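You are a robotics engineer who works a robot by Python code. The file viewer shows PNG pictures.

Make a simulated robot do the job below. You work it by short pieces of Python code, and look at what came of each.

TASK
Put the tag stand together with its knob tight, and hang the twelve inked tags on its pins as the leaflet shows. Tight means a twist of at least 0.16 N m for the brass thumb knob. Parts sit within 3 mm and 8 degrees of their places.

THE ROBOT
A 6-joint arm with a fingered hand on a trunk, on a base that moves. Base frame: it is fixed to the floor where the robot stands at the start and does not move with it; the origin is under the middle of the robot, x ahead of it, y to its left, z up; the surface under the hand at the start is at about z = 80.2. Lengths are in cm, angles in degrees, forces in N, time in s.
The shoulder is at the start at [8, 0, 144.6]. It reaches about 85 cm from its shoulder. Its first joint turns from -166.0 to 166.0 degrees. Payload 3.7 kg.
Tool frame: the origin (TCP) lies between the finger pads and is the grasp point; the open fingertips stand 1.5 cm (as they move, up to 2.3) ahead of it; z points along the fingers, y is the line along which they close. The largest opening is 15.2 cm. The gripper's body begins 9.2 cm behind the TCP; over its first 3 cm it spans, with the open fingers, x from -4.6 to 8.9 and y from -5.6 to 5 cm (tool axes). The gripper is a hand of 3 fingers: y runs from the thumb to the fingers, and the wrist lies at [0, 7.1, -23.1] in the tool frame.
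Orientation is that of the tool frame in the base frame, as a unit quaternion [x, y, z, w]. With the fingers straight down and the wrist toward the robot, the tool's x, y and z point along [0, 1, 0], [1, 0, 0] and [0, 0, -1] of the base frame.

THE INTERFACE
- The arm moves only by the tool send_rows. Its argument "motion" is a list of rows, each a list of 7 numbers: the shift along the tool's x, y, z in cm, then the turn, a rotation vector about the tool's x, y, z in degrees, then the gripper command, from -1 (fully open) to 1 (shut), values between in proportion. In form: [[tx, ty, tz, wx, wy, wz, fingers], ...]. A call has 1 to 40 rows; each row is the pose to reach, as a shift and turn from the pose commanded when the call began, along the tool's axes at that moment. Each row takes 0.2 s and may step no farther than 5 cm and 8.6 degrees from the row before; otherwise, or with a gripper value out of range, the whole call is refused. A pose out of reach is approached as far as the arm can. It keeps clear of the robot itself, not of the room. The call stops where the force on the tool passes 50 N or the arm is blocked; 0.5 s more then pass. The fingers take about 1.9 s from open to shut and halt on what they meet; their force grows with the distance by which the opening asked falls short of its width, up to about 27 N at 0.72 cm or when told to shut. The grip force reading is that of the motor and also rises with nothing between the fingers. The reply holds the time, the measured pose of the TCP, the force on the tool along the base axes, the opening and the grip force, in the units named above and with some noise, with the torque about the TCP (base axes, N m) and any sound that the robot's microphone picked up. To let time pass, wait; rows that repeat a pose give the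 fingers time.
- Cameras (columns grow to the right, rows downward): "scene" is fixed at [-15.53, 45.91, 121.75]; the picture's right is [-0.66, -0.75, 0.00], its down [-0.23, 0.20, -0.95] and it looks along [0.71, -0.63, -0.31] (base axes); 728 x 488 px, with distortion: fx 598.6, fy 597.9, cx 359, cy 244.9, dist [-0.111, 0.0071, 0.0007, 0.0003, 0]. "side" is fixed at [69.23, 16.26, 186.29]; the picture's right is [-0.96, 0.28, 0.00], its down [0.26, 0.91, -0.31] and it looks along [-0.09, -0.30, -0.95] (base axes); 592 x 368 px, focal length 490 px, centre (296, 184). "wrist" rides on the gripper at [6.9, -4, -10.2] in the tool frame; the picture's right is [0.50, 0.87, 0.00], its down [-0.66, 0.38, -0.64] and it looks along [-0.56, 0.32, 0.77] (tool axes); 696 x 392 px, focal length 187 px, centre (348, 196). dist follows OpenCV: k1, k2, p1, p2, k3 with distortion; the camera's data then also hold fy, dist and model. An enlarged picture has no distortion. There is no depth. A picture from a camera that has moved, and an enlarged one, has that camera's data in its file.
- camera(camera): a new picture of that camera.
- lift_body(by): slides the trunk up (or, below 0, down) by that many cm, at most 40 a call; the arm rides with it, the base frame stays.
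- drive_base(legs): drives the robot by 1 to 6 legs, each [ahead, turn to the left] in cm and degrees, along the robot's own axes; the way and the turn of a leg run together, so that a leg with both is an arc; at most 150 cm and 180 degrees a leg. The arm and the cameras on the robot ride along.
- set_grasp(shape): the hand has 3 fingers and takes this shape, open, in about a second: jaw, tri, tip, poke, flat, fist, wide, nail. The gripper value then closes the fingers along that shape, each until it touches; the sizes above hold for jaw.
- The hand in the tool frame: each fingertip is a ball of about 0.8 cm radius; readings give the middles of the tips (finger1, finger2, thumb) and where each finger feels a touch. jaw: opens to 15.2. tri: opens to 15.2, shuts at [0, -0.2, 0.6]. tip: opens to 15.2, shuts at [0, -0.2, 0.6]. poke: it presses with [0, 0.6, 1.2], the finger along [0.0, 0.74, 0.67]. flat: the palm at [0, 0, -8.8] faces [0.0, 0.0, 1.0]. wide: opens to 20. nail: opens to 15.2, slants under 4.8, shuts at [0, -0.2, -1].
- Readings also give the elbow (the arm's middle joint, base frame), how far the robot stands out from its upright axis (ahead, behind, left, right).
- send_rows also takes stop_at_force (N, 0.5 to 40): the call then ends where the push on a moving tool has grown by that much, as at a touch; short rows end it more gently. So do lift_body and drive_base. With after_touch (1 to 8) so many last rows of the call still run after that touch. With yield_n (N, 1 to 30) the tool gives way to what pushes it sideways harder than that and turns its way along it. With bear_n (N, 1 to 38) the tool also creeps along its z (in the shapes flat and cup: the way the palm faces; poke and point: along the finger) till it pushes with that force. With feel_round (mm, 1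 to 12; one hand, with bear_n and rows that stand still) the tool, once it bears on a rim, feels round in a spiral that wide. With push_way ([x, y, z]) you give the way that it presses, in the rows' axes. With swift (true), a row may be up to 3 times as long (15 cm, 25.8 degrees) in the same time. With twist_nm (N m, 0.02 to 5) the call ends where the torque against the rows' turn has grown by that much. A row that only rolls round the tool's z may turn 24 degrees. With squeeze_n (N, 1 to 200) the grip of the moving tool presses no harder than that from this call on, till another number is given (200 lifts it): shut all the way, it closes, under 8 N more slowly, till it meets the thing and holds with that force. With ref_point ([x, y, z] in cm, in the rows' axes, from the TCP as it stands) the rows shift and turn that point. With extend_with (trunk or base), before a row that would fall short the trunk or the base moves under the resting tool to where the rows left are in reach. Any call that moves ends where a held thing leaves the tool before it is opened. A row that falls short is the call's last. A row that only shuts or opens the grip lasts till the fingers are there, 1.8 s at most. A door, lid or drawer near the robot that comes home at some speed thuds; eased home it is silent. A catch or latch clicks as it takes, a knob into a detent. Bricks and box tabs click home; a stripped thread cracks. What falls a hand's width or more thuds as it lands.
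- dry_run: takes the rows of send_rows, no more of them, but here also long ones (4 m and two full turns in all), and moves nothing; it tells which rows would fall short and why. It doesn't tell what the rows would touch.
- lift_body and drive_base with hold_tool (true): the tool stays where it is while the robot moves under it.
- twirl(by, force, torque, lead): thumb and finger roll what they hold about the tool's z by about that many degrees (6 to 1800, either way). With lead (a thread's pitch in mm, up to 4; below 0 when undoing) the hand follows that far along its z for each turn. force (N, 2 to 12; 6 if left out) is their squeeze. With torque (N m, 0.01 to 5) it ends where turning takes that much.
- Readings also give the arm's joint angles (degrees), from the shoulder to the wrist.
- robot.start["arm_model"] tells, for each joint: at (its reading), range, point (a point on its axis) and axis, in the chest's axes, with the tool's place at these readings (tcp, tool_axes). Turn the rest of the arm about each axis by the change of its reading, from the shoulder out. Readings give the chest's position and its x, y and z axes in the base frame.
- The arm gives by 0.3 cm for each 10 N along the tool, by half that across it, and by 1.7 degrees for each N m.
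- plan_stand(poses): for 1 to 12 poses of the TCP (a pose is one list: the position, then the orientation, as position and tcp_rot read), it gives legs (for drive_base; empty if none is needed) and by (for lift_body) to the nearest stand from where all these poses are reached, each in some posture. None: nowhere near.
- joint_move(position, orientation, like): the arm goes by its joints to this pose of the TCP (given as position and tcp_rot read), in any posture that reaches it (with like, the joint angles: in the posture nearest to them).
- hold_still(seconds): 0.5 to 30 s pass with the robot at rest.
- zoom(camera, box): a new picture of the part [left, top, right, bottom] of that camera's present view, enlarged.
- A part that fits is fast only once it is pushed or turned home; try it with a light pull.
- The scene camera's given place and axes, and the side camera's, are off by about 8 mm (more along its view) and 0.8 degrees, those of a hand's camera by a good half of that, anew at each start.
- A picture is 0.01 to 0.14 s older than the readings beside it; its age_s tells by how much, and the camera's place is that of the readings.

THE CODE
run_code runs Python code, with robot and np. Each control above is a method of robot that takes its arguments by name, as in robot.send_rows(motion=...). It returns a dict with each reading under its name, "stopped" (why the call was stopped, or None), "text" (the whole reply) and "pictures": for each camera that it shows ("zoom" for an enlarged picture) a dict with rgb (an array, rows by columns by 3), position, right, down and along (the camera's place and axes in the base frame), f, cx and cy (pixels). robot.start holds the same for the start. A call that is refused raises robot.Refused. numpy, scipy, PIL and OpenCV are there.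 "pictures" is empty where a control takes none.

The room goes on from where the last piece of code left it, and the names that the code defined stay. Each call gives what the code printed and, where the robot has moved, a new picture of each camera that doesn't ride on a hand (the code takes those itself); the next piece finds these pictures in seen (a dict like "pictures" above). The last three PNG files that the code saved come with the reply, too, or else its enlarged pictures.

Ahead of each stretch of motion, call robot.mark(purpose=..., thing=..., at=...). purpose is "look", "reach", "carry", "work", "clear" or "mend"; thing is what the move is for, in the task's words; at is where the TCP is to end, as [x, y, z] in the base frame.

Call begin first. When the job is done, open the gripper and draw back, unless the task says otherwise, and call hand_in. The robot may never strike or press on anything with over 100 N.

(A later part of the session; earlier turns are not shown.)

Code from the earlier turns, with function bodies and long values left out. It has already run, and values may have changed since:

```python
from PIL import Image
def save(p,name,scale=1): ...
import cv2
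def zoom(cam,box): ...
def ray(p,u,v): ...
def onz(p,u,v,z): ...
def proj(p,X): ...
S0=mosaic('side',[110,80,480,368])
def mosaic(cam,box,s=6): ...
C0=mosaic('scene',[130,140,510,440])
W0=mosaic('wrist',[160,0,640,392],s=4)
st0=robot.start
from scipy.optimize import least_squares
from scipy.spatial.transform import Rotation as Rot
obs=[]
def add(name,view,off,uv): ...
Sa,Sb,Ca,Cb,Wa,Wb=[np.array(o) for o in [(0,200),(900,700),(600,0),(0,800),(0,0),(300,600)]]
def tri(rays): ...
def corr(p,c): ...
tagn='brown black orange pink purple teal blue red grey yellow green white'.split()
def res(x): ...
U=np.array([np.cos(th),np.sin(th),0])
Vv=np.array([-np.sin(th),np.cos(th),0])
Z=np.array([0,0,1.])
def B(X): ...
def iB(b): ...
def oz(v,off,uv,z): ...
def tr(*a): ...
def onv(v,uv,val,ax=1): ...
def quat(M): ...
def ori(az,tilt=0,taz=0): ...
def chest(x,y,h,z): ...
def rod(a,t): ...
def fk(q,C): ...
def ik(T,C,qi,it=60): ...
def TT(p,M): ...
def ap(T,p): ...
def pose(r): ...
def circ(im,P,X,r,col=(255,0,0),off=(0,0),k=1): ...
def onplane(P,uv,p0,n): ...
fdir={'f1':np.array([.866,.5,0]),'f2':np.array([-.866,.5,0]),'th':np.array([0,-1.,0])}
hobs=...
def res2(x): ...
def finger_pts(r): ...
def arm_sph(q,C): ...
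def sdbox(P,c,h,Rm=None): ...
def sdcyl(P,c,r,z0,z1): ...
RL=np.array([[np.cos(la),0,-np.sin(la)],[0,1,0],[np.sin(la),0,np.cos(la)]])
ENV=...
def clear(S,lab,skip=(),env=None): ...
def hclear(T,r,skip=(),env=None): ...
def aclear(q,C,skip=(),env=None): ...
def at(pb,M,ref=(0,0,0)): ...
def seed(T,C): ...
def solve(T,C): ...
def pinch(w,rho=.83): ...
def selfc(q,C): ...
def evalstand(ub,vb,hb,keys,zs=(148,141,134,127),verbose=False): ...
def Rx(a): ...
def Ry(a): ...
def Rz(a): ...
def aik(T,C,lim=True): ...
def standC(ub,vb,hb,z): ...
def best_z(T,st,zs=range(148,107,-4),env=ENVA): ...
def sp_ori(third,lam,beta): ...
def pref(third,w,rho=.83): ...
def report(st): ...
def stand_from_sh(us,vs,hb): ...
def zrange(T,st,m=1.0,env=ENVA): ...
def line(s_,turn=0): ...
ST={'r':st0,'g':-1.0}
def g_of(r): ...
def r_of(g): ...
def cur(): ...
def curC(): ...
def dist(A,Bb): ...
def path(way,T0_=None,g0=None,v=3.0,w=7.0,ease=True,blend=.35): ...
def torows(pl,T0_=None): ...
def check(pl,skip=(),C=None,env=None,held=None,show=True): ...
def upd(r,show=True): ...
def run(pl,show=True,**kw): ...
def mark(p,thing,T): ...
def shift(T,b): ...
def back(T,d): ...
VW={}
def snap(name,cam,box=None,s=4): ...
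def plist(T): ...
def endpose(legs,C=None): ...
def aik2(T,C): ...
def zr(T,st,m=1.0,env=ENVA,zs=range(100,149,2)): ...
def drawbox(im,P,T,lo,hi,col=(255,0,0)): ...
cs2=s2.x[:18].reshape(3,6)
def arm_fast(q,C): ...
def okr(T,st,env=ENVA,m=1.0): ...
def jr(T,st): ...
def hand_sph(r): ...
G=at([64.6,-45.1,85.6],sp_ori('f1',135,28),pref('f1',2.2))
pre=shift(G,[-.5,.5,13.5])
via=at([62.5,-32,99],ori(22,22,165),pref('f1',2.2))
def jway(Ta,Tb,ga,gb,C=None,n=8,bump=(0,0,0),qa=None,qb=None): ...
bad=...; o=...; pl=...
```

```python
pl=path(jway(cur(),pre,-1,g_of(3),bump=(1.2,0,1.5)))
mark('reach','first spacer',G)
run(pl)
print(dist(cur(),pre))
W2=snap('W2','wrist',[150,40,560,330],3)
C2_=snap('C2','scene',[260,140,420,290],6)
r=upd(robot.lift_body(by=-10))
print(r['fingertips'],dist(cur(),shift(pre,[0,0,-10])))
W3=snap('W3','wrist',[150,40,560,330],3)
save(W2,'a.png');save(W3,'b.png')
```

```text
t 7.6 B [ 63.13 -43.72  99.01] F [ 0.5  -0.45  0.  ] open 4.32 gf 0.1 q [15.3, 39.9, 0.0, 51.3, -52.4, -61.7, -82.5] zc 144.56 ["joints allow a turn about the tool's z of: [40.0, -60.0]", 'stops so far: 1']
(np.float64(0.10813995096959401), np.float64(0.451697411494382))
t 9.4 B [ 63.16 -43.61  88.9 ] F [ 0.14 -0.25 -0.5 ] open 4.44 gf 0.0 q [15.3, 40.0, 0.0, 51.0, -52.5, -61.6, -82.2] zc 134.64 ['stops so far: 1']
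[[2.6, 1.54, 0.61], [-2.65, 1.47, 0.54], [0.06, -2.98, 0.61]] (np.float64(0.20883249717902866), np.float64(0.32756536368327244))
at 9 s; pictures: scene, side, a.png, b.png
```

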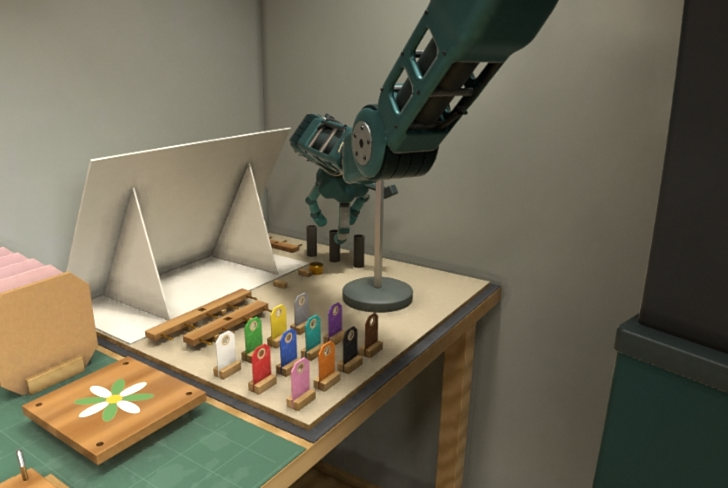

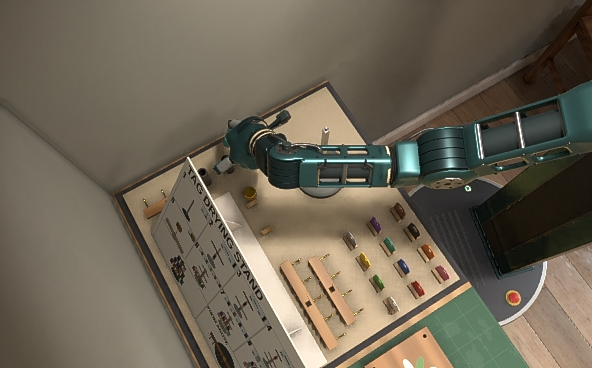

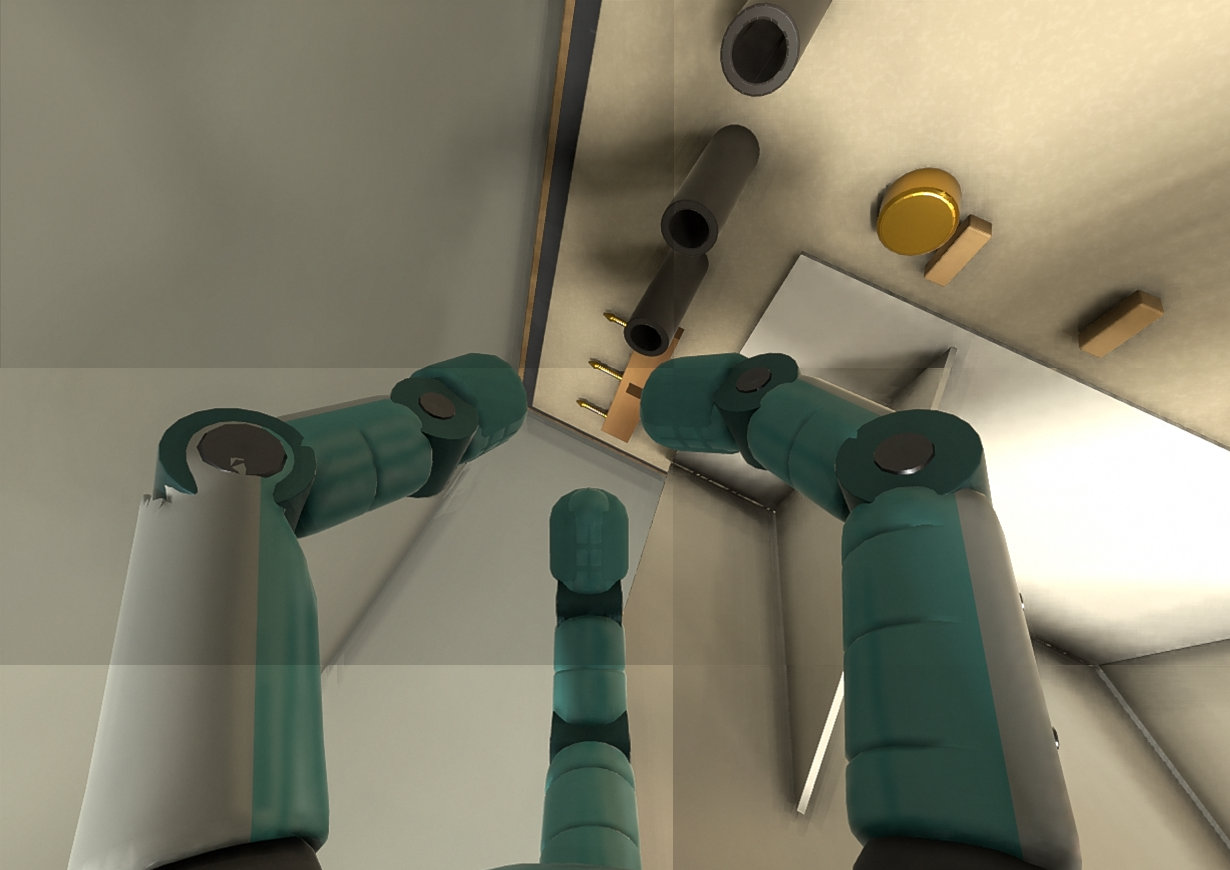

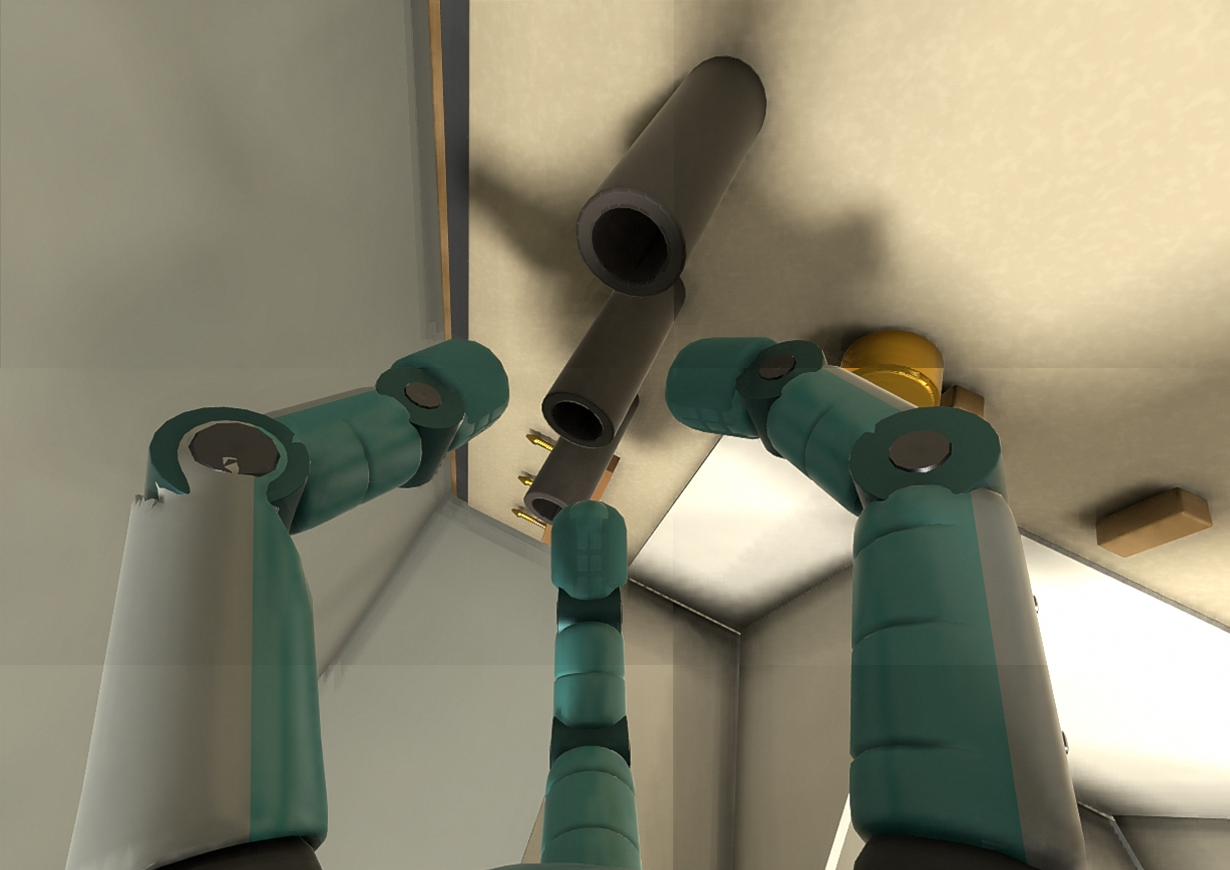

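```python
print(W2['r']['fingertips'],W3['r']['fingertips'],W2['age_s'],W3['age_s'])
for k,P in(('S0',S0),('C0',C0),('W0',W0)):
    P['cam']={'S':'side','C':'scene','W':'wrist'}[k[0]];P['r']=st0;VW[k]=P
def camT(P): return TT(P['position'],np.c_[P['right'],P['down'],P['along']])
# nominal mount from the readings
Ms=[np.linalg.inv(pose(VW[k]['r']))@camT(VW[k]) for k in('W0','W1','W2','W3')]
for M in Ms:print(M[:3,3],M[:3,0],M[:3,2])
OB=[(n,v,uv) for n,v,uv in obs]
def addo(v,d,off=(0,0)):
    for n,uv in d.items():OB.append((n,v,np.array(uv,float)+off))
addo('W1',dict(purple=(292,106),grey=(574,193),M0=(771,238),M1=(820,45),L0=(910,358),L1=(975,212),L2=(1065,11),hL=(1197,62),knob=(800,697),sp1=(686,834),sp2=(785,846),sp3=(876,857),hS=(991,797),lcor=(843,721),S0=(911,807),S1=(965,815),S2=(1016,822)))
addo('W2',dict(sp1=(760,50),sp2=(689,227),sp3=(647,336),knob=(917,222),lcor=(802,254),S0=(603,314),S1=(588,362),S2=(577,401),bcor=(533,406)))
addo('W3',dict(sp1=(631,242),sp2=(578,419),S0=(526,436),S2=(512,511),bcor=(469,503)))
addo('S0',dict(lcor=(714,471),S2=(204,512),S1=(311,456),bcor=(77,492)),Sa)
addo('C0',dict(S0=(435,626),S1=(342,603)),Ca)
addo('W0',dict(lcor=(686,400)),Wb)
```

```text
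[[1.97, 1.19, 0.38], [-2.03, 1.11, 0.4], [0.0, -2.52, 0.4]] [[2.6, 1.54, 0.61], [-2.65, 1.47, 0.54], [0.06, -2.98, 0.61]] 0.045 0.053
[  6.97  -3.94 -10.12] [ 0.5   0.87 -0.  ] [-0.56  0.32  0.77]
[  7.03  -4.09 -10.16] [ 0.5   0.87 -0.  ] [-0.55  0.32  0.77]
[  6.88  -3.96 -10.23] [0.5  0.87 0.  ] [-0.56  0.32  0.77]
[  6.85  -4.03 -10.32] [0.5  0.87 0.  ] [-0.56  0.32  0.77]
at 9 s; pictures: none, as the robot has not moved
```

```python
for k in('W0','W1','W2','W3'):print(k,VW[k]['position'],np.round(VW[k]['along']*1000,1),np.round(VW[k]['right']*1000,1))
c40,s40=np.cos(np.radians(40)),np.sin(np.radians(40));c30=np.cos(np.pi/6)
MN=TT([8*c30,-4,-10.2],np.c_[[.5,c30,0],[-c30*c40,.5*c40,-s40],[-c30*s40,.5*s40,c40]])
def toolT(P):
    T=camT(P)@np.linalg.inv(MN);T[:3,:3]=Rot.from_matrix(T[:3,:3]).as_matrix();return T
def se3(c): return TT(c[:3],Rot.from_rotvec(np.radians(c[3:6])).as_matrix())
CAL={'side':cs2[0].copy(),'scene':cs2[1].copy(),'wrist':np.zeros(6)}
def cal(P,CAL_=None,d=None):
    c=(CAL_ or CAL)[P['cam']]
    if P['cam']!='wrist':return corr(P,c)
    T=toolT(P)
    if d is not None:T=T@se3(d)
    E=MN.copy();E[:3,3]+=c[:3];E[:3,:3]=Rot.from_rotvec(np.radians(c[3:])).as_matrix()@E[:3,:3];T=T@E
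    q=dict(P);q['position']=T[:3,3];q['right'],q['down'],q['along']=T[:3,:3].T;return q
HOB=[(f,j,sg,v,uv,'W0') for f,j,sg,v,uv in hobs]
def BA(verbose=True):
    global PTS,HP
    nm=sorted({o[0] for o in OB});nm=[n for n in nm if sum(o[0]==n for o in OB)>1];ix={n:i for i,n in enumerate(nm)}
    wv=sorted({o[1] for o in OB if VW[o[1]]['cam']=='wrist'}|{h[5] for h in HOB})
    Vc={v:cal(VW[v]) for v in {o[1] for o in OB}}
    X0=np.array([tri([(Vc[v]['position'],ray(Vc[v],*uv)) for m,v,uv in OB if m==n]) for n in nm])
    byv={}
    for n,v,uv in OB:
        if n in ix:byv.setdefault(v,[]).append((ix[n],uv))
    byv={v:(np.array([a for a,_ in l]),np.array([b for _,b in l])) for v,l in byv.items()}
    nw=len(wv)
    def f(x):
        c={'side':x[0:6],'scene':x[6:12],'wrist':x[12:18]};h=x[18:26];dv={v:x[26+6*i:32+6*i] for i,v in enumerate(wv)};X=x[26+6*nw:].reshape(-1,3)
        Vc={v:cal(VW[v],c,dv.get(v)) for v in set(byv)|{a[3] for a in HOB}}
        r=[((proj(Vc[v],X[i])-uv)/1.5).ravel() for v,(i,uv) in byv.items()]
        for fn,j,sg,v,uv,wk in HOB:
            T=toolT(VW[wk])@se3(dv[wk])
            if j=='cam':
                r.append((proj(Vc[v],ap(T,fn))-uv)/2);continue
            e=fdir[fn];n=np.cross(e,[0,0,1.]);rr,w,z={'d':h[0:3],'m':h[3:6],'b':(h[6],0,h[7])}[j]
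            r.append((proj(Vc[v],ap(T,e*rr+n*w*sg+[0,0,z]))-uv)/(3 if j!='b' else 4))
        r+=[x[:12]/.5,x[12:18]/.28,[(h[6]-8.4)/.1,(h[7]-.6)/.15]]
        for v in wv:r.append(dv[v]/np.array([.04]*3+[.08]*3))
        for grp in(tagn,[n for n in nm if n[0] in'LM' and len(n)==2],['sp1','sp2','sp3'],['S0','S1','S2'],['corner','bcor']):
            zs=np.array([X[ix[n],2] for n in grp if n in ix]);r.append((zs-zs.mean())/.02)
        return np.concatenate([np.ravel(a) for a in r])
    s=least_squares(f,np.r_[CAL['side'],CAL['scene'],CAL['wrist'],8.1,.8,-1.4,6.9,.9,-4.7,8.4,.6,np.zeros(6*nw),X0.ravel()],loss='soft_l1')
    x=s.x;CAL.update(side=x[0:6],scene=x[6:12],wrist=x[12:18]);PTS={n:p for n,p in zip(nm,x[26+6*nw:].reshape(-1,3))};HP=x[18:26]
    cov=np.linalg.inv(s.jac.T@s.jac);sd=np.sqrt(np.diag(cov))
    if verbose:
        print(CAL,'\nsd',sd[:18],'\nhand',HP,'rms',np.sqrt(np.mean(s.fun**2)));print(x[26:26+6*nw].reshape(-1,6))
    return {n:sd[26+6*nw+3*i:29+6*nw+3*i] for n,i in ix.items()}
sd=BA()
for n in ['stud','sp1','sp2','sp3','hL','hM','hS','S0','S2','pink','grey','corner','bcor','lcor','knob']:print(n,B(PTS[n]),sd[n])
```

```text
W0 [ 49.4    0.56 102.41] [ 322.5 -557.  -765.4] [865.8 500.3   0.8]
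W1 [ 55.66   0.57 102.44] [ 321.6 -555.6 -766.7] [866.1 499.9   1. ]
W2 [ 61.75 -27.54 106.14] [ 836.   167.5 -522.5] [-416.   814.3 -404.7]
W3 [ 61.73 -27.43  96.14] [ 837.3  165.6 -521.1] [-413.3  815.7 -404.7]
{'side': array([ 0.23, -0.55, -0.12, -0.38, -0.13,  0.5 ]), 'scene': array([ 0.96, -0.47, -0.8 , -0.22,  0.34,  0.16]), 'wrist': array([ 0.35, -0.19,  0.02, -0.51,  0.28, -0.13])} 
sd [0.37 0.48 0.3  0.26 0.19 0.15 0.29 0.31 0.21 0.09 0.1  0.14 0.08 0.04 0.12 0.11 0.11 0.13] 
hand [ 8.15  0.79 -1.44  6.96  0.92 -4.82  8.53  0.6 ] rms 0.6191251685912313
[[ 0.03 -0.02 -0.    0.   -0.02  0.04]
 [-0.02 -0.   -0.03 -0.01 -0.01 -0.  ]
 [-0.01  0.03  0.01 -0.02  0.02  0.  ]
 [ 0.01 -0.02  0.03 -0.    0.03 -0.02]]
stud [ 47.28 -33.08 105.15] [0.1  0.1  0.13]
sp1 [ 58.76 -44.61  86.98] [0.09 0.06 0.14]
sp2 [ 64.61 -44.63  86.99] [0.09 0.06 0.14]
sp3 [ 70.4  -44.62  87.  ] [0.1  0.07 0.14]
hL [64.86 -9.52 82.85] [0.07 0.08 0.16]
hM [59.12 -9.48 82.86] [0.06 0.08 0.16]
Traceback (most recent call last):
  File "code36", line 50, in <module>
    for n in ['stud','sp1','sp2','sp3','hL','hM','hS','S0','S2','pink','grey','corner','bcor','lcor','knob']:print(n,B(PTS[n]),sd[n])
                                                                                                                       ~~~^^^
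KeyError: 'hS'
at 9 s; pictures: none, as the robot has not moved
```

```python
for n in ['S0','S1','S2','pink','grey','corner','bcor','lcor','knob']:print(n,B(PTS[n]),sd[n])
d=PTS['L4']-PTS['L0'];print('ang',np.degrees(np.arctan2(-d[0],d[1])),np.linalg.norm(d)/4)
def exactT(): return toolT(robot.camera(camera='wrist')['pictures']['wrist'])
def poly(im,P,X,col=(255,0,0),closed=True,k=1,off=(0,0)):
    cv2.polylines(im,[np.int32((proj(P,X)-off)*k*16)],closed,col,1,cv2.LINE_AA,4)
def ring(c,r,M=np.eye(3),n=48):
    a=np.linspace(0,2*np.pi,n,endpoint=False);return c+np.c_[r*np.cos(a),r*np.sin(a),0*a]@M.T
def tips_ov(im,P,T,r=None):
    for t in (r or ST['r'])['fingertips']: circ(im,P,ap(T,t),.83,(255,255,0))
Tn=toolT(W3)
P=cal(W3);im=W3['rgb'].copy()
for n in('sp1','sp2','sp3'):
    poly(im,P,ring(PTS[n],1.1));poly(im,P,ring(PTS[n],.75));poly(im,P,ring(PTS[n]-6.4*Z,1.1),(0,255,0))
tips_ov(im,P,Tn)
Ti=np.linalg.inv(Tn)
for f,sg,uvs in(('th',-1,[(421,395),(234,447)]),('f1',1,[(777,366),(920,450)])):
    e=fdir[f];n=np.cross(e,[0,0,1.])*sg
    for uv,w in zip(uvs,(.79,.92)):
        X=ap(Ti,onplane(P,uv,ap(Tn,n*w),Tn[:3,:3]@n));print(f,X@e,X[2])
C3=snap('C3','scene',[280,160,410,285],6);Pc=cal(C3);im2=C3['rgb'].copy();tips_ov(im2,Pc,Tn)
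for n in('sp1','sp2','sp3'):
    poly(im2,Pc,ring(PTS[n],1.1));poly(im2,Pc,ring(PTS[n]-6.4*Z,1.1),(0,255,0))
Image.fromarray(np.hstack([im[0:750,330:900],im2])).save('a.png')
```

```text
S0 [ 75.73 -48.03  81.35] [0.14 0.09 0.17]
S1 [ 80.08 -48.07  81.35] [0.13 0.09 0.16]
S2 [ 84.49 -48.12  81.36] [0.14 0.1  0.17]
pink [37.81 -0.5  85.55] [0.11 0.12 0.15]
grey [ 50.22 -16.15  85.56] [0.06 0.07 0.15]
corner [34.36  2.46 80.66] [0.13 0.14 0.16]
bcor [ 88.34 -51.6   80.66] [0.16 0.11 0.17]
lcor [ 67.33 -39.87  81.09] [0.09 0.07 0.17]
knob [ 63.4  -36.9   82.46] [0.08 0.06 0.16]
ang 15.307519978467818 4.420614911482378
th 4.049170329441935 -1.2655149378561603
th 5.9833841620658745 -4.218270836762805
f1 4.6269134233316755 -0.7414457402773209
f1 5.753143704113376 -4.203516362778188
at 9 s; pictures: a.png
```

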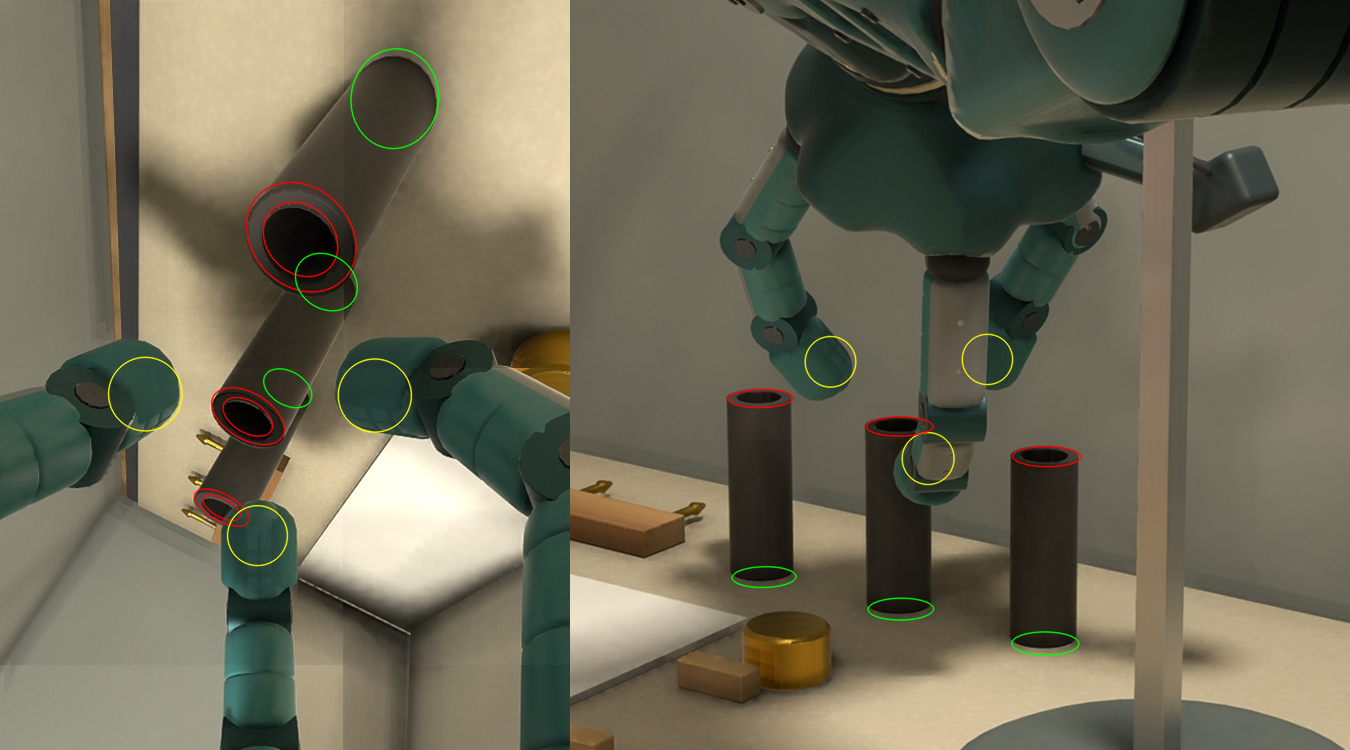

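```python
def sync():
    T=exactT();ST['T']=T;return T
def cur(): 
    if ST.get('Tr') is not ST['r']: ST['T']=exactT();ST['Tr']=ST['r']
    return ST['T'].copy()
ZB=80.66
for n in('sp1','sp2','sp3'):ENV[n]=('c',list(B(PTS[n])[:2]),1.07,ZB,87.0)
PB=B(PTS['stud'])[:2];ENV['post']=('c',list(PB),.7,82,105.2);ENV['base']=('c',list(PB),5.4,ZB,82.2)
ENV['table']=('b',[61.5,25,ZB-5],[29.5,80,5]);ENV['wall']=('b',[0,-63.5,100],[200,10,200]);ENV['knob']=('c',[63.4,-36.9],1.4,ZB,82.5)
ENV['leaf']=('b',[79.1,-18.9,94.1],[.3,21.1,15.4],RL);ENV['leafbase']=('b',[77,-18.9,ZB],[9.7,21.1,.42])
PR=-fdir['f1']*1.15+[0,0,.72]
G=at([*B(PTS['sp2'])[:2],85.9],sp_ori('f1',135,28),PR)
pl=path([(shift(G,[0,0,1.8]),None),(G,None)],v=1.0);check(pl)
mark('reach','first spacer',G)
run(pl);print(dist(cur(),G),B(ap(cur(),PR)))
def grip(r1,n=4,hold=2,**kw):
    gs=list(np.linspace(ST['g'],g_of(r1),n+1)[1:])+[g_of(r1)]*hold
    r=robot.send_rows(motion=[[0,0,0,0,0,0,float(g)] for g in gs],**kw);ST['g']=gs[-1];upd(r);print('  tips',r['fingertips'],'r',np.hypot(*np.array(r['fingertips'])[:,:2].T));return r
W4=snap('W4','wrist',[250,100,450,260],4)
r=grip(2.0,squeeze_n=8)
W5=snap('W5','wrist',[250,100,450,260],4);C5=snap('C5','scene',[280,190,400,285],6)
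Image.fromarray(np.hstack([W4['rgb'],W5['rgb']])).save('a.png');save(C5,'b.png')
```

```text
rows 5 unreach [] clear [(0.47, 'sp2', 'f2', 4), (1.79, 'sp1', 'th', 4), (2.0, 'sp1', 'f1', 0), (2.24, 'sp3', 'f2', 3), (3.79, 'post', 'fore', 4)]
  qmin [ 15.  40.  38. -58. -61. -81.] qmax [ 15.  43.  50. -53. -56. -73.] maxstep [0. 1. 4. 2. 2. 3.]
t 10.6 B [ 63.76 -43.65  85.93] F [-0.41  0.01 -0.2 ] open 4.44 gf 0.1 q [14.8, 43.9, 0.0, 36.1, -58.4, -55.9, -71.6] zc 134.64 ["joints allow a turn about the tool's z of: [20.0, -50.0]", 'stops so far: 1']
(np.float64(0.15742654753630098), np.float64(0.16097042326970534)) [ 64.74 -44.57  85.82]
t 13.5 B [ 63.75 -43.64  85.92] F [-0.33 -0.84  0.8 ] open 2.6 gf 6.8 q [14.8, 43.9, 0.0, 36.3, -58.3, -56.0, -71.7] zc 134.64 ['mean force: [-0.06, -0.07, 0.19]', 'touch: [[0.49, 0.16, 0.49], [-1.32, 0.47, 0.52], [-0.07, -1.36, 0.37]]', "joints allow a turn about the tool's z of: [20.0, -50.0]", 'stops so far: 1']
  tips [[0.96, 0.58, 0.23], [-1.59, 0.92, 0.49], [-0.05, -1.98, 0.54]] r [1.12 1.84 1.98]
at 14 s; pictures: scene, side, a.png, b.png
```

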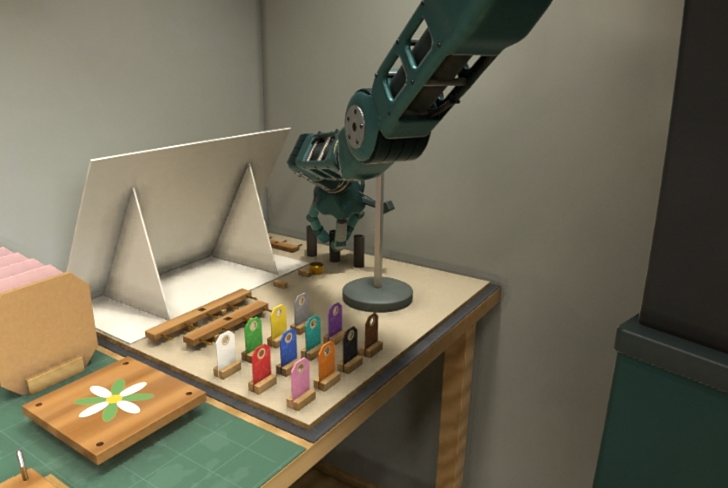

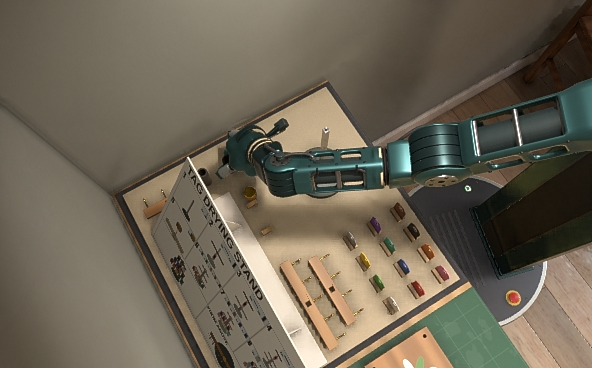

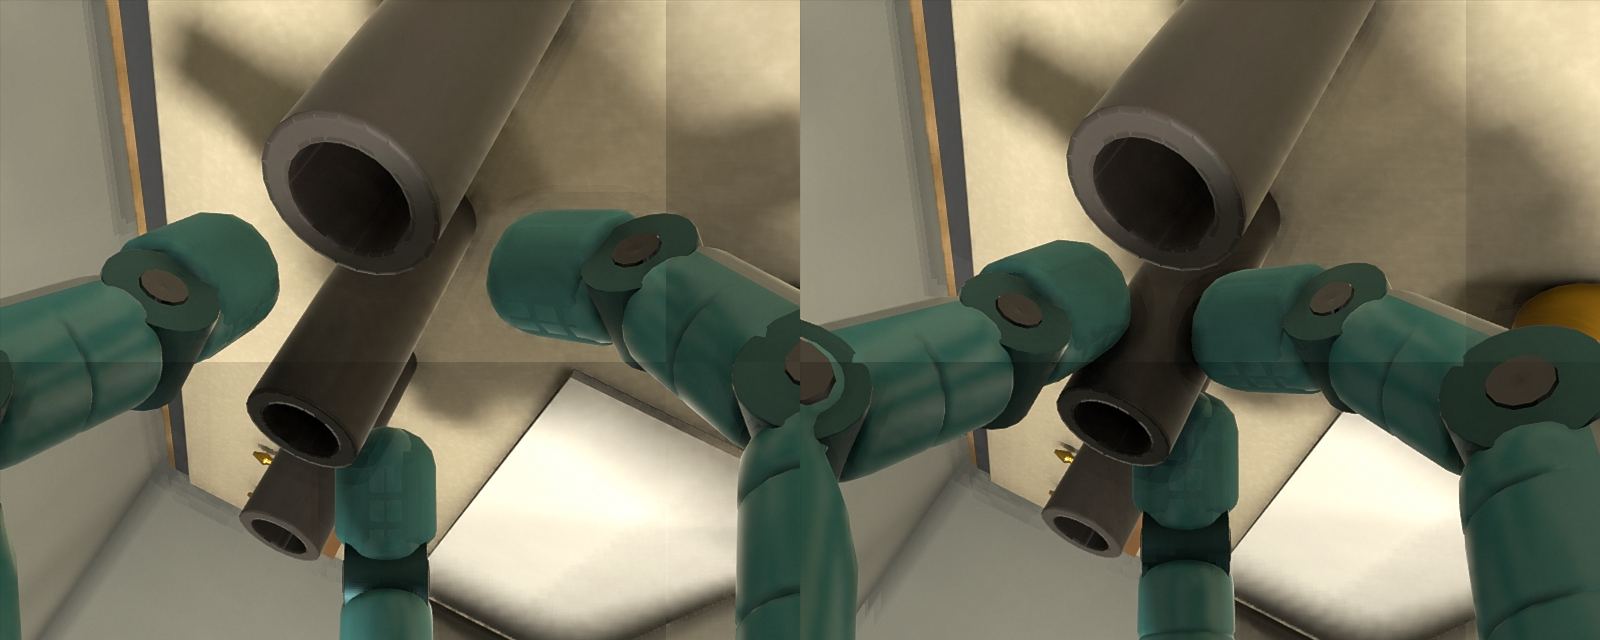

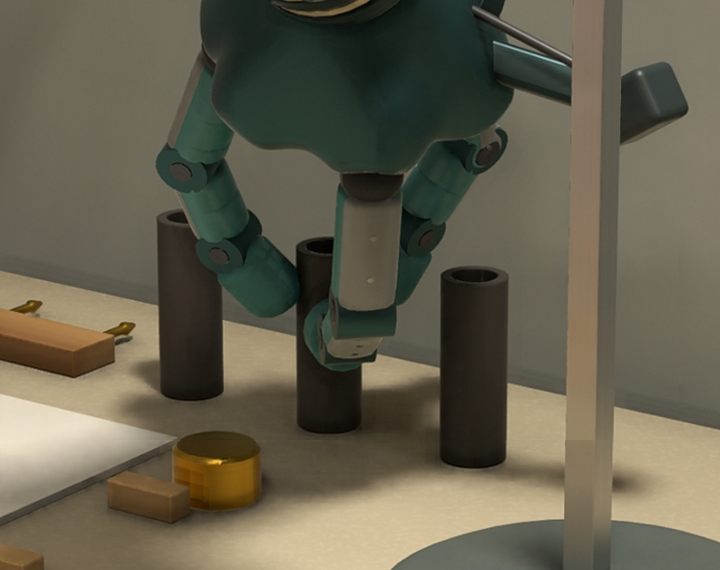

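```python
Tg=cur();SPh=ap(np.linalg.inv(Tg),[PTS['sp2'],PTS['sp2']-6.3*Z])
Ttop=at([*PB,112],sp_ori('f1',150,28),PR)
mark('carry','first spacer',shift(Ttop,[0,0,-24.6]))
r=upd(robot.lift_body(by=7.4));print(r['fingertips'])
W6=snap('W6','wrist',[280,110,410,240],6);C6=snap('C6','scene',[290,165,400,255],6);S6=snap('S6','side',[195,110,295,190],6)
def sp_ov(P,T,SPh):
    im=P['rgb'].copy();Pc=cal(P);X=ap(T,SPh);a=(X[0]-X[1]);a/=np.linalg.norm(a);M=Rot.align_vectors([a],[Z])[0].as_matrix()
    poly(im,Pc,ring(X[0],1.05,M));poly(im,Pc,ring(X[1],1.05,M),(0,255,0));return im
def row(ims,name='a.png'):
    h=max(i.shape[0] for i in ims);Image.fromarray(np.hstack([np.pad(i,((0,h-i.shape[0]),(0,0),(0,0))) for i in ims])).save(name)
def gam(im,g=.6): return np.uint8(255*(im/255.)**g)
row([gam(sp_ov(P,cur(),SPh)) for P in(W6,C6)])
```

```text
t 15.0 B [ 63.66 -43.75  93.31] F [ 0.41 -1.15  0.5 ] open 2.65 gf 7.9 q [14.9, 43.4, 0.0, 38.0, -57.6, -56.6, -73.0] zc 141.8 ['touch: [[0.5, 0.16, 0.45], [-1.35, 0.47, 0.46], [-0.12, -1.41, 0.38]]', 'stops so far: 1']
[[0.96, 0.58, 0.23], [-1.59, 0.92, 0.49], [-0.05, -1.98, 0.54]]
at 15 s; pictures: scene, side, a.png
```

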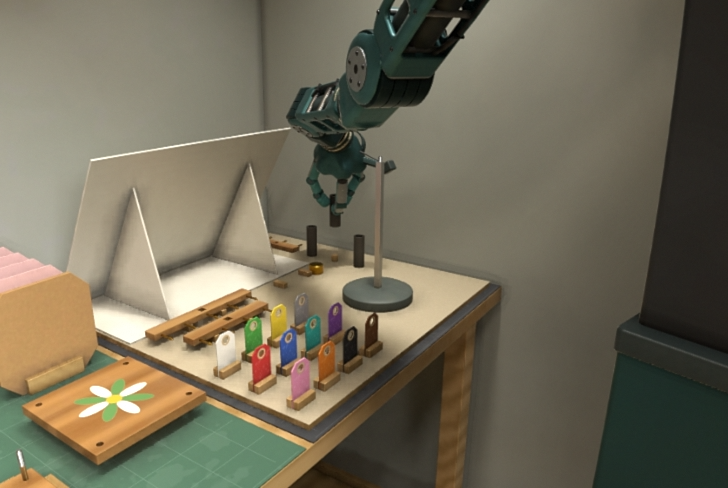

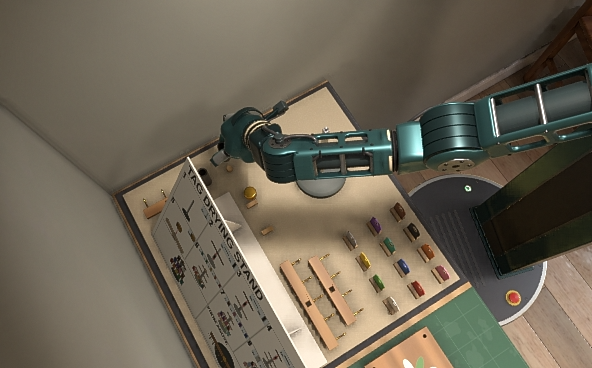

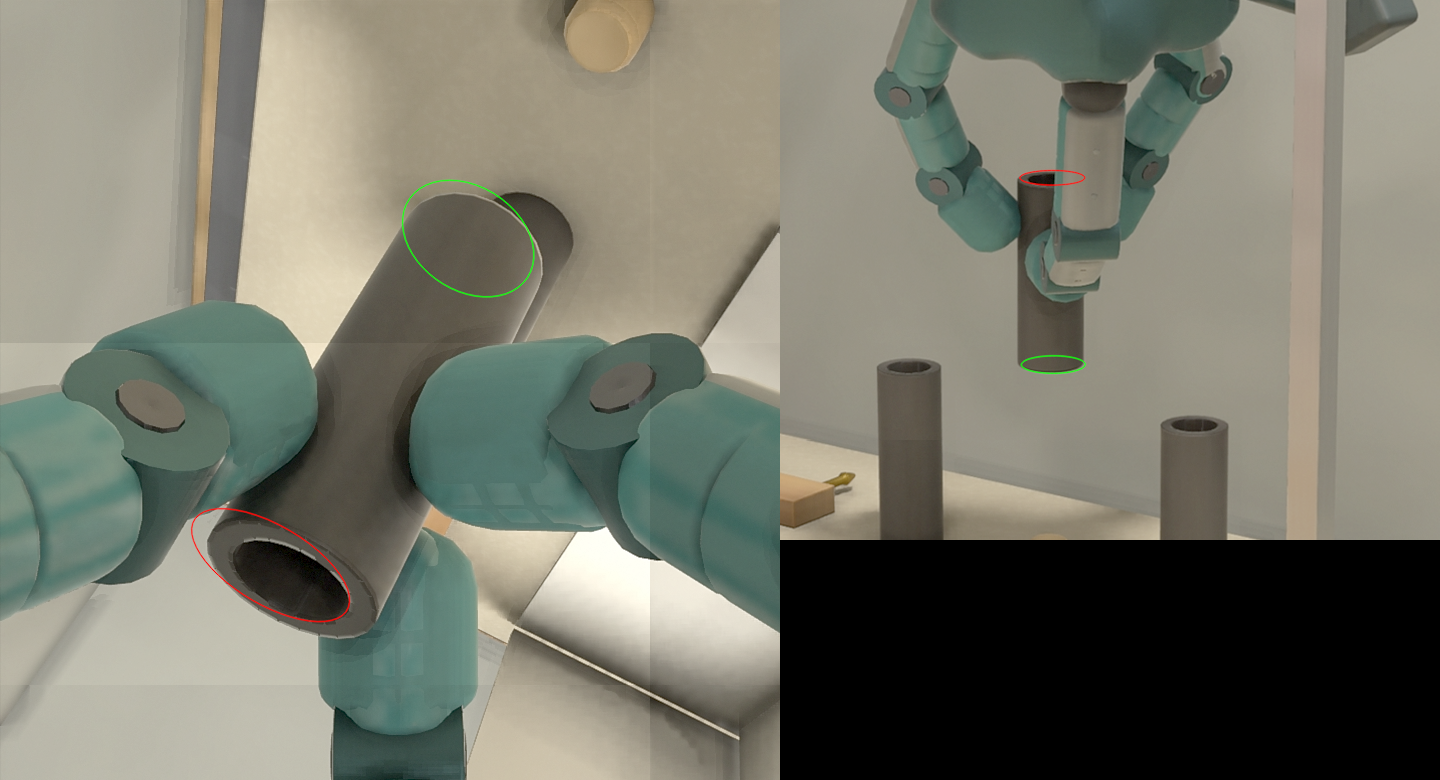

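```python
ENV['sp2']=('c',list(B(PTS['sp2'])[:2]),.7,ZB,81.9)
def spheld(SPh): return np.array([list(SPh[0]+(SPh[1]-SPh[0])*t)+[1.05] for t in np.linspace(.15,.85,4)])
Ttop=at([*PB,106.2],sp_ori('f1',135,28),SPh[1])
via=at([55,-38.5,106.8],sp_ori('f1',135,28),SPh[1])
pl=path([(via,None),(Ttop,None)]);o,bad=check(pl,held=spheld(SPh))
print(aik(Ttop,curC()))
if not bad and o[0][0]>.8:
    run(pl);print(ST['r']['fingertips'])
    W7=snap('W7','wrist',[280,90,430,240],6);C7=snap('C7','scene',[340,100,420,200],6);S7=snap('S7','side',[285,85,375,175],6)
    row([gam(sp_ov(P,cur(),SPh)) for P in(W7,C7,S7)])
```

```text
rows 12 unreach [] clear [(0.89, 'post', 'held', 11), (4.18, 'sp1', 'held', 0), (4.21, 'post', 'f1', 9), (5.32, 'sp3', 'held', 0), (5.57, 'post', 'cam', 2)]
  qmin [  12.   17.   48.  -54. -101. -123.] qmax [ 15.  40. 130. -45. -60. -79.] maxstep [ 1.  4. 14.  4.  6.  8.]
[  12.31   16.9   129.9   -47.6  -101.25 -123.08]
t 17.8 B [ 46.48 -32.13 111.56] F [ 0.29 -0.08  0.2 ] open 2.6 gf 7.5 q [12.1, 17.1, 0.0, 129.8, -47.9, -101.3, -123.3] zc 141.8 ['touch: [[0.44, 0.25, 0.48], [-1.32, 0.43, 0.53], [-0.16, -1.35, 0.35]]', "joints allow a turn about the tool's z of: [20.0, -50.0]", 'stops so far: 1']
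[[0.85, 0.49, 0.22], [-1.59, 0.92, 0.49], [-0.05, -1.98, 0.54]]
at 18 s; pictures: scene, side, a.png
```

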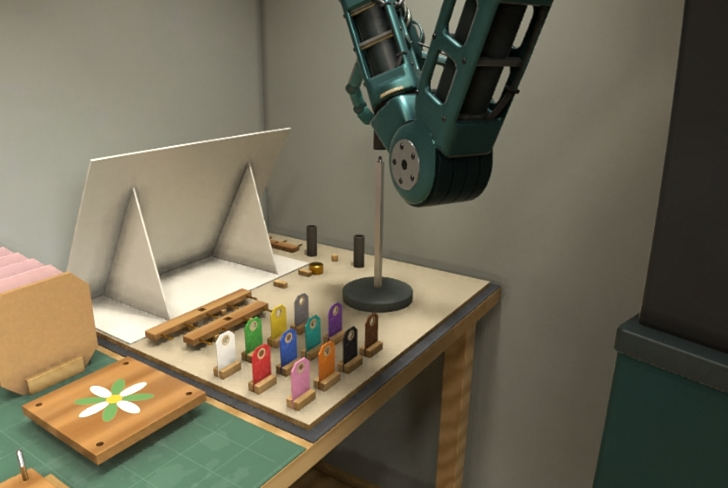

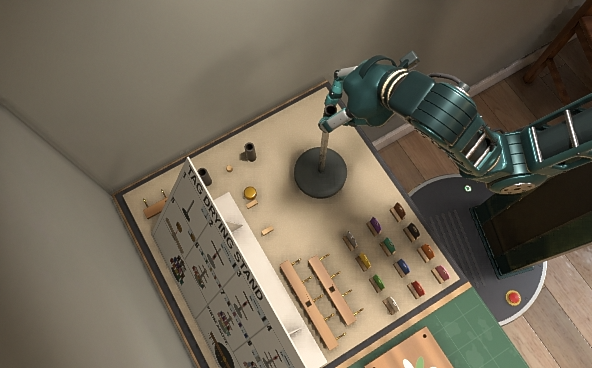

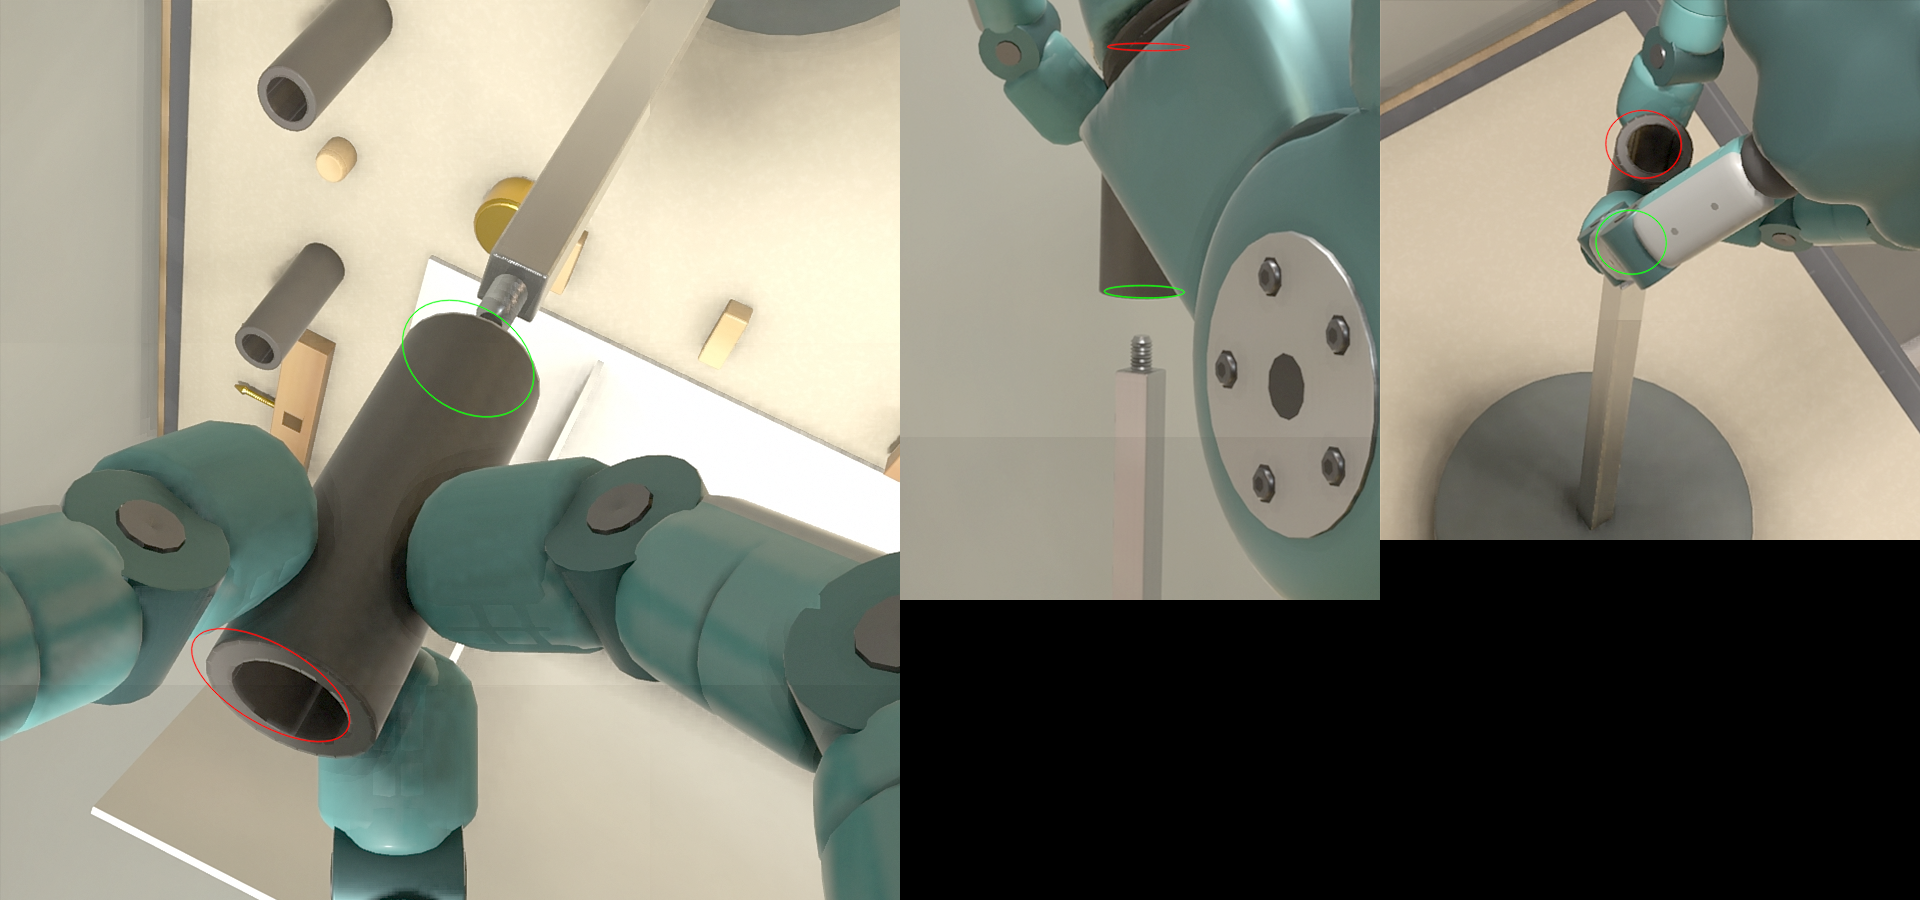

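```python
from scipy.ndimage import map_coordinates, gaussian_filter
def prep(P):
    if 'G' not in P:
        im=(P['rgb']/255.)**.6*255;P['G']=gaussian_filter(im,(.8,.8,0))
        h=cv2.cvtColor(P['rgb'],cv2.COLOR_RGB2HSV)
        P['teal']=cv2.dilate(((h[...,0]>65)&(h[...,0]<100)&(h[...,1]>60)).astype(np.uint8),np.ones((5,5),np.uint8))
    return P
def edgefit(model,x0,Ps,searches=(14,8,4,3),prior=None,thr=3,teal=True,sig=1.):
    x=np.array(x0,float);Pc=[cal(prep(P)) for P in Ps]
    for sr in searches:
        M=[]
        for P in Pc:
            cur_=model(x,P);uv=np.vstack([proj(P,c) for c in cur_]);tn=np.vstack([np.gradient(proj(P,c),axis=0) for c in cur_])
            tn/=np.linalg.norm(tn,axis=1)[:,None]+1e-9;nr=np.c_[-tn[:,1],tn[:,0]]
            ts=np.arange(-sr,sr+.01,.5);pp=uv[:,None]+nr[:,None]*ts[None,:,None]
            pr=sum(np.stack([map_coordinates(P['G'][...,c],[pp[...,1]+o*tn[:,None,1],pp[...,0]+o*tn[:,None,0]],order=1,mode='nearest') for c in range(3)],-1) for o in(-1.5,0,1.5))/3
            g=np.linalg.norm(np.gradient(pr,axis=1),axis=2)*2;g2=g*np.exp(-.5*(ts/(sr*.9))**2);k=np.clip(g2.argmax(1),1,len(ts)-2);i=np.arange(len(k))
            a,b,c=g[i,k-1],g[i,k],g[i,k+1];dt=np.clip(.5*(a-c)/(a-2*b+c-1e-9),-1,1)*.5
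            tg=uv+nr*(ts[k]+dt)[:,None];H,W_=P['rgb'].shape[:2]
            ok=(b>thr)&(b>=a)&(b>=c)&(tg[:,0]>2)&(tg[:,1]>2)&(tg[:,0]<W_-3)&(tg[:,1]<H-3)
            if teal: ok&=P['teal'][np.clip(tg[:,1].astype(int),0,H-1),np.clip(tg[:,0].astype(int),0,W_-1)]==0
            if 'mask' in P: ok&=P['mask'](tg[:,0],tg[:,1])
            M.append((tg,nr,ok))
        def f(x):
            r=[(((np.vstack([proj(P,c) for c in model(x,P)])-tg)*nr).sum(1))[ok]/sig for P,(tg,nr,ok) in zip(Pc,M)]
            if prior is not None:r.append((x-x0)/np.array(prior)*2)
            return np.concatenate(r)
        s=least_squares(f,x,loss='cauchy',f_scale=max(.8,sr/5));x=s.x
    inl=np.abs(s.fun)<1.5
    return x,(int(inl.sum()),len(inl),round(float(np.sqrt(np.mean(s.fun[inl]**2))),2))
def ov(model,x,P,col=(255,0,0),im=None,g=.6):
    Pc=cal(P);im=gam(P['rgb'],g) if im is None else im
    for c in model(x,Pc):
        for p in proj(Pc,c):cv2.circle(im,(int(p[0]*16),int(p[1]*16)),16,col,-1,cv2.LINE_AA,4)
    return im
def cyl_curves(P,top,bot,R,Ri=None,n=24,topring=True):
    a=top-bot;L=np.linalg.norm(a);a=a/L;v=P['position']-(top+bot)/2;e1=v-a*(v@a);d=np.linalg.norm(e1);e1/=d;e2=np.cross(a,e1)
    ph=np.arccos(R/d);out=[]
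    for sg in(1,-1):
        o=R*(np.cos(ph)*e1+sg*np.sin(ph)*e2);out.append(bot+o+np.linspace(.06,.94,n)[:,None]*a*L)
    t=np.linspace(-ph*.92,ph*.92,n);out.append(bot+R*(np.cos(t)[:,None]*e1+np.sin(t)[:,None]*e2))
    if topring:
        t=np.linspace(ph,2*np.pi-ph,n);out.append(top+R*(np.cos(t)[:,None]*e1+np.sin(t)[:,None]*e2))
    if Ri:
        t=np.linspace(0,2*np.pi,n+8,endpoint=False);out.append(top+Ri*(np.cos(t)[:,None]*e1+np.sin(t)[:,None]*e2))
    return out
def seg(a,b,n=12,m=.08): return a+(b-a)*np.linspace(m,1-m,n)[:,None]
def m_sp(x,P): return cyl_curves(P,x[:3],x[3:6],x[6],x[7])
def m_post(x,P):
    # x: u,v,ztop,yaw,halfwidth
    c=iB([x[0],x[1],x[2]]);a=np.radians(x[3]);e1=np.cos(a)*U+np.sin(a)*Vv;e2=np.cross(Z,e1)
    K=[c+x[4]*(i*e1+j*e2) for i,j in((1,1),(-1,1),(-1,-1),(1,-1))]
    v=P['position']-c;dep=[(k-c)@v for k in K];far=int(np.argmin([(k-c)[:2]@v[:2] for k in K]))
    out=[seg(K[i],K[i]-Z*P.get('plen',8),20,.03) for i in range(4) if i!=far]
    out+=[seg(K[i],K[(i+1)%4],6,.15) for i in range(4) if far not in(i,(i+1)%4)]
    return out
addo('W7',dict(sp1=(286,98),sp3=(257,347),S0=(234,386),hS=(291,423),lcor=(430,257)))
addo('C7',dict(stud=(241,336)))
sd=BA();print({n:B(PTS[n]) for n in('stud','sp1','sp3','hS')})
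C7['mask']=lambda x,y:(y>175+(x-200)*1.55-0)&(x<290)
S7['mask']=lambda x,y:(y<200)|(y>290)
S7['plen']=20
X=ap(cur(),SPh)
xs,info=edgefit(m_sp,np.r_[X[0]+iB([-.2,.2,0]),X[1],1.05,.74],[W7,C7,S7],prior=[1]*6+[.1,.1]);print(B(xs[:3]),B(xs[3:6]),xs[6:],np.linalg.norm(xs[:3]-xs[3:6]),info)
xp,info=edgefit(m_post,[*B(PTS['stud'])[:2],104.3,0,.49],[W7,C7,S7],prior=[1,1,1,10,.05]);print(xp,info)
row([ov(m_post,xp,P,(0,0,255),ov(m_sp,xs,P))[a:b,c:d] for P,(a,b,c,d) in((W7,(130,780,170,660)),(C7,(0,600,150,330)),(S7,(0,540,150,360)))])
```

```text
{'side': array([ 0.27, -0.6 , -0.17, -0.36, -0.12,  0.54]), 'scene': array([ 0.94, -0.57, -0.86, -0.2 ,  0.3 ,  0.21]), 'wrist': array([ 0.31, -0.2 ,  0.04, -0.59,  0.33, -0.17])} 
sd [0.38 0.48 0.29 0.26 0.19 0.15 0.29 0.3  0.2  0.09 0.1  0.14 0.07 0.04 0.12 0.1  0.09 0.13] 
hand [ 8.13  0.77 -1.42  6.95  0.9  -4.8   8.53  0.61] rms 2.3055911121872694
[[ 0.03 -0.02  0.    0.02 -0.02  0.04]
 [-0.02 -0.01 -0.03 -0.   -0.01 -0.  ]
 [-0.02  0.02  0.01 -0.01  0.01  0.01]
 [ 0.   -0.03  0.02  0.    0.02 -0.01]
 [ 0.01  0.02  0.   -0.05  0.05 -0.01]]
{'stud': array([ 47.32, -33.11, 105.13]), 'sp1': array([ 58.81, -44.62,  86.98]), 'sp3': array([ 70.42, -44.62,  86.99]), 'hS': array([ 80.13, -44.45,  81.89])}
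[ 47.1  -32.85 112.62] [ 47.46 -33.01 106.35] [1.04 0.76] 6.279013058252885 (108, 124, 0.56)
[ 47.33 -33.11 104.36  -1.43   0.47] (119, 128, 0.49)
at 18 s; pictures: a.png
```

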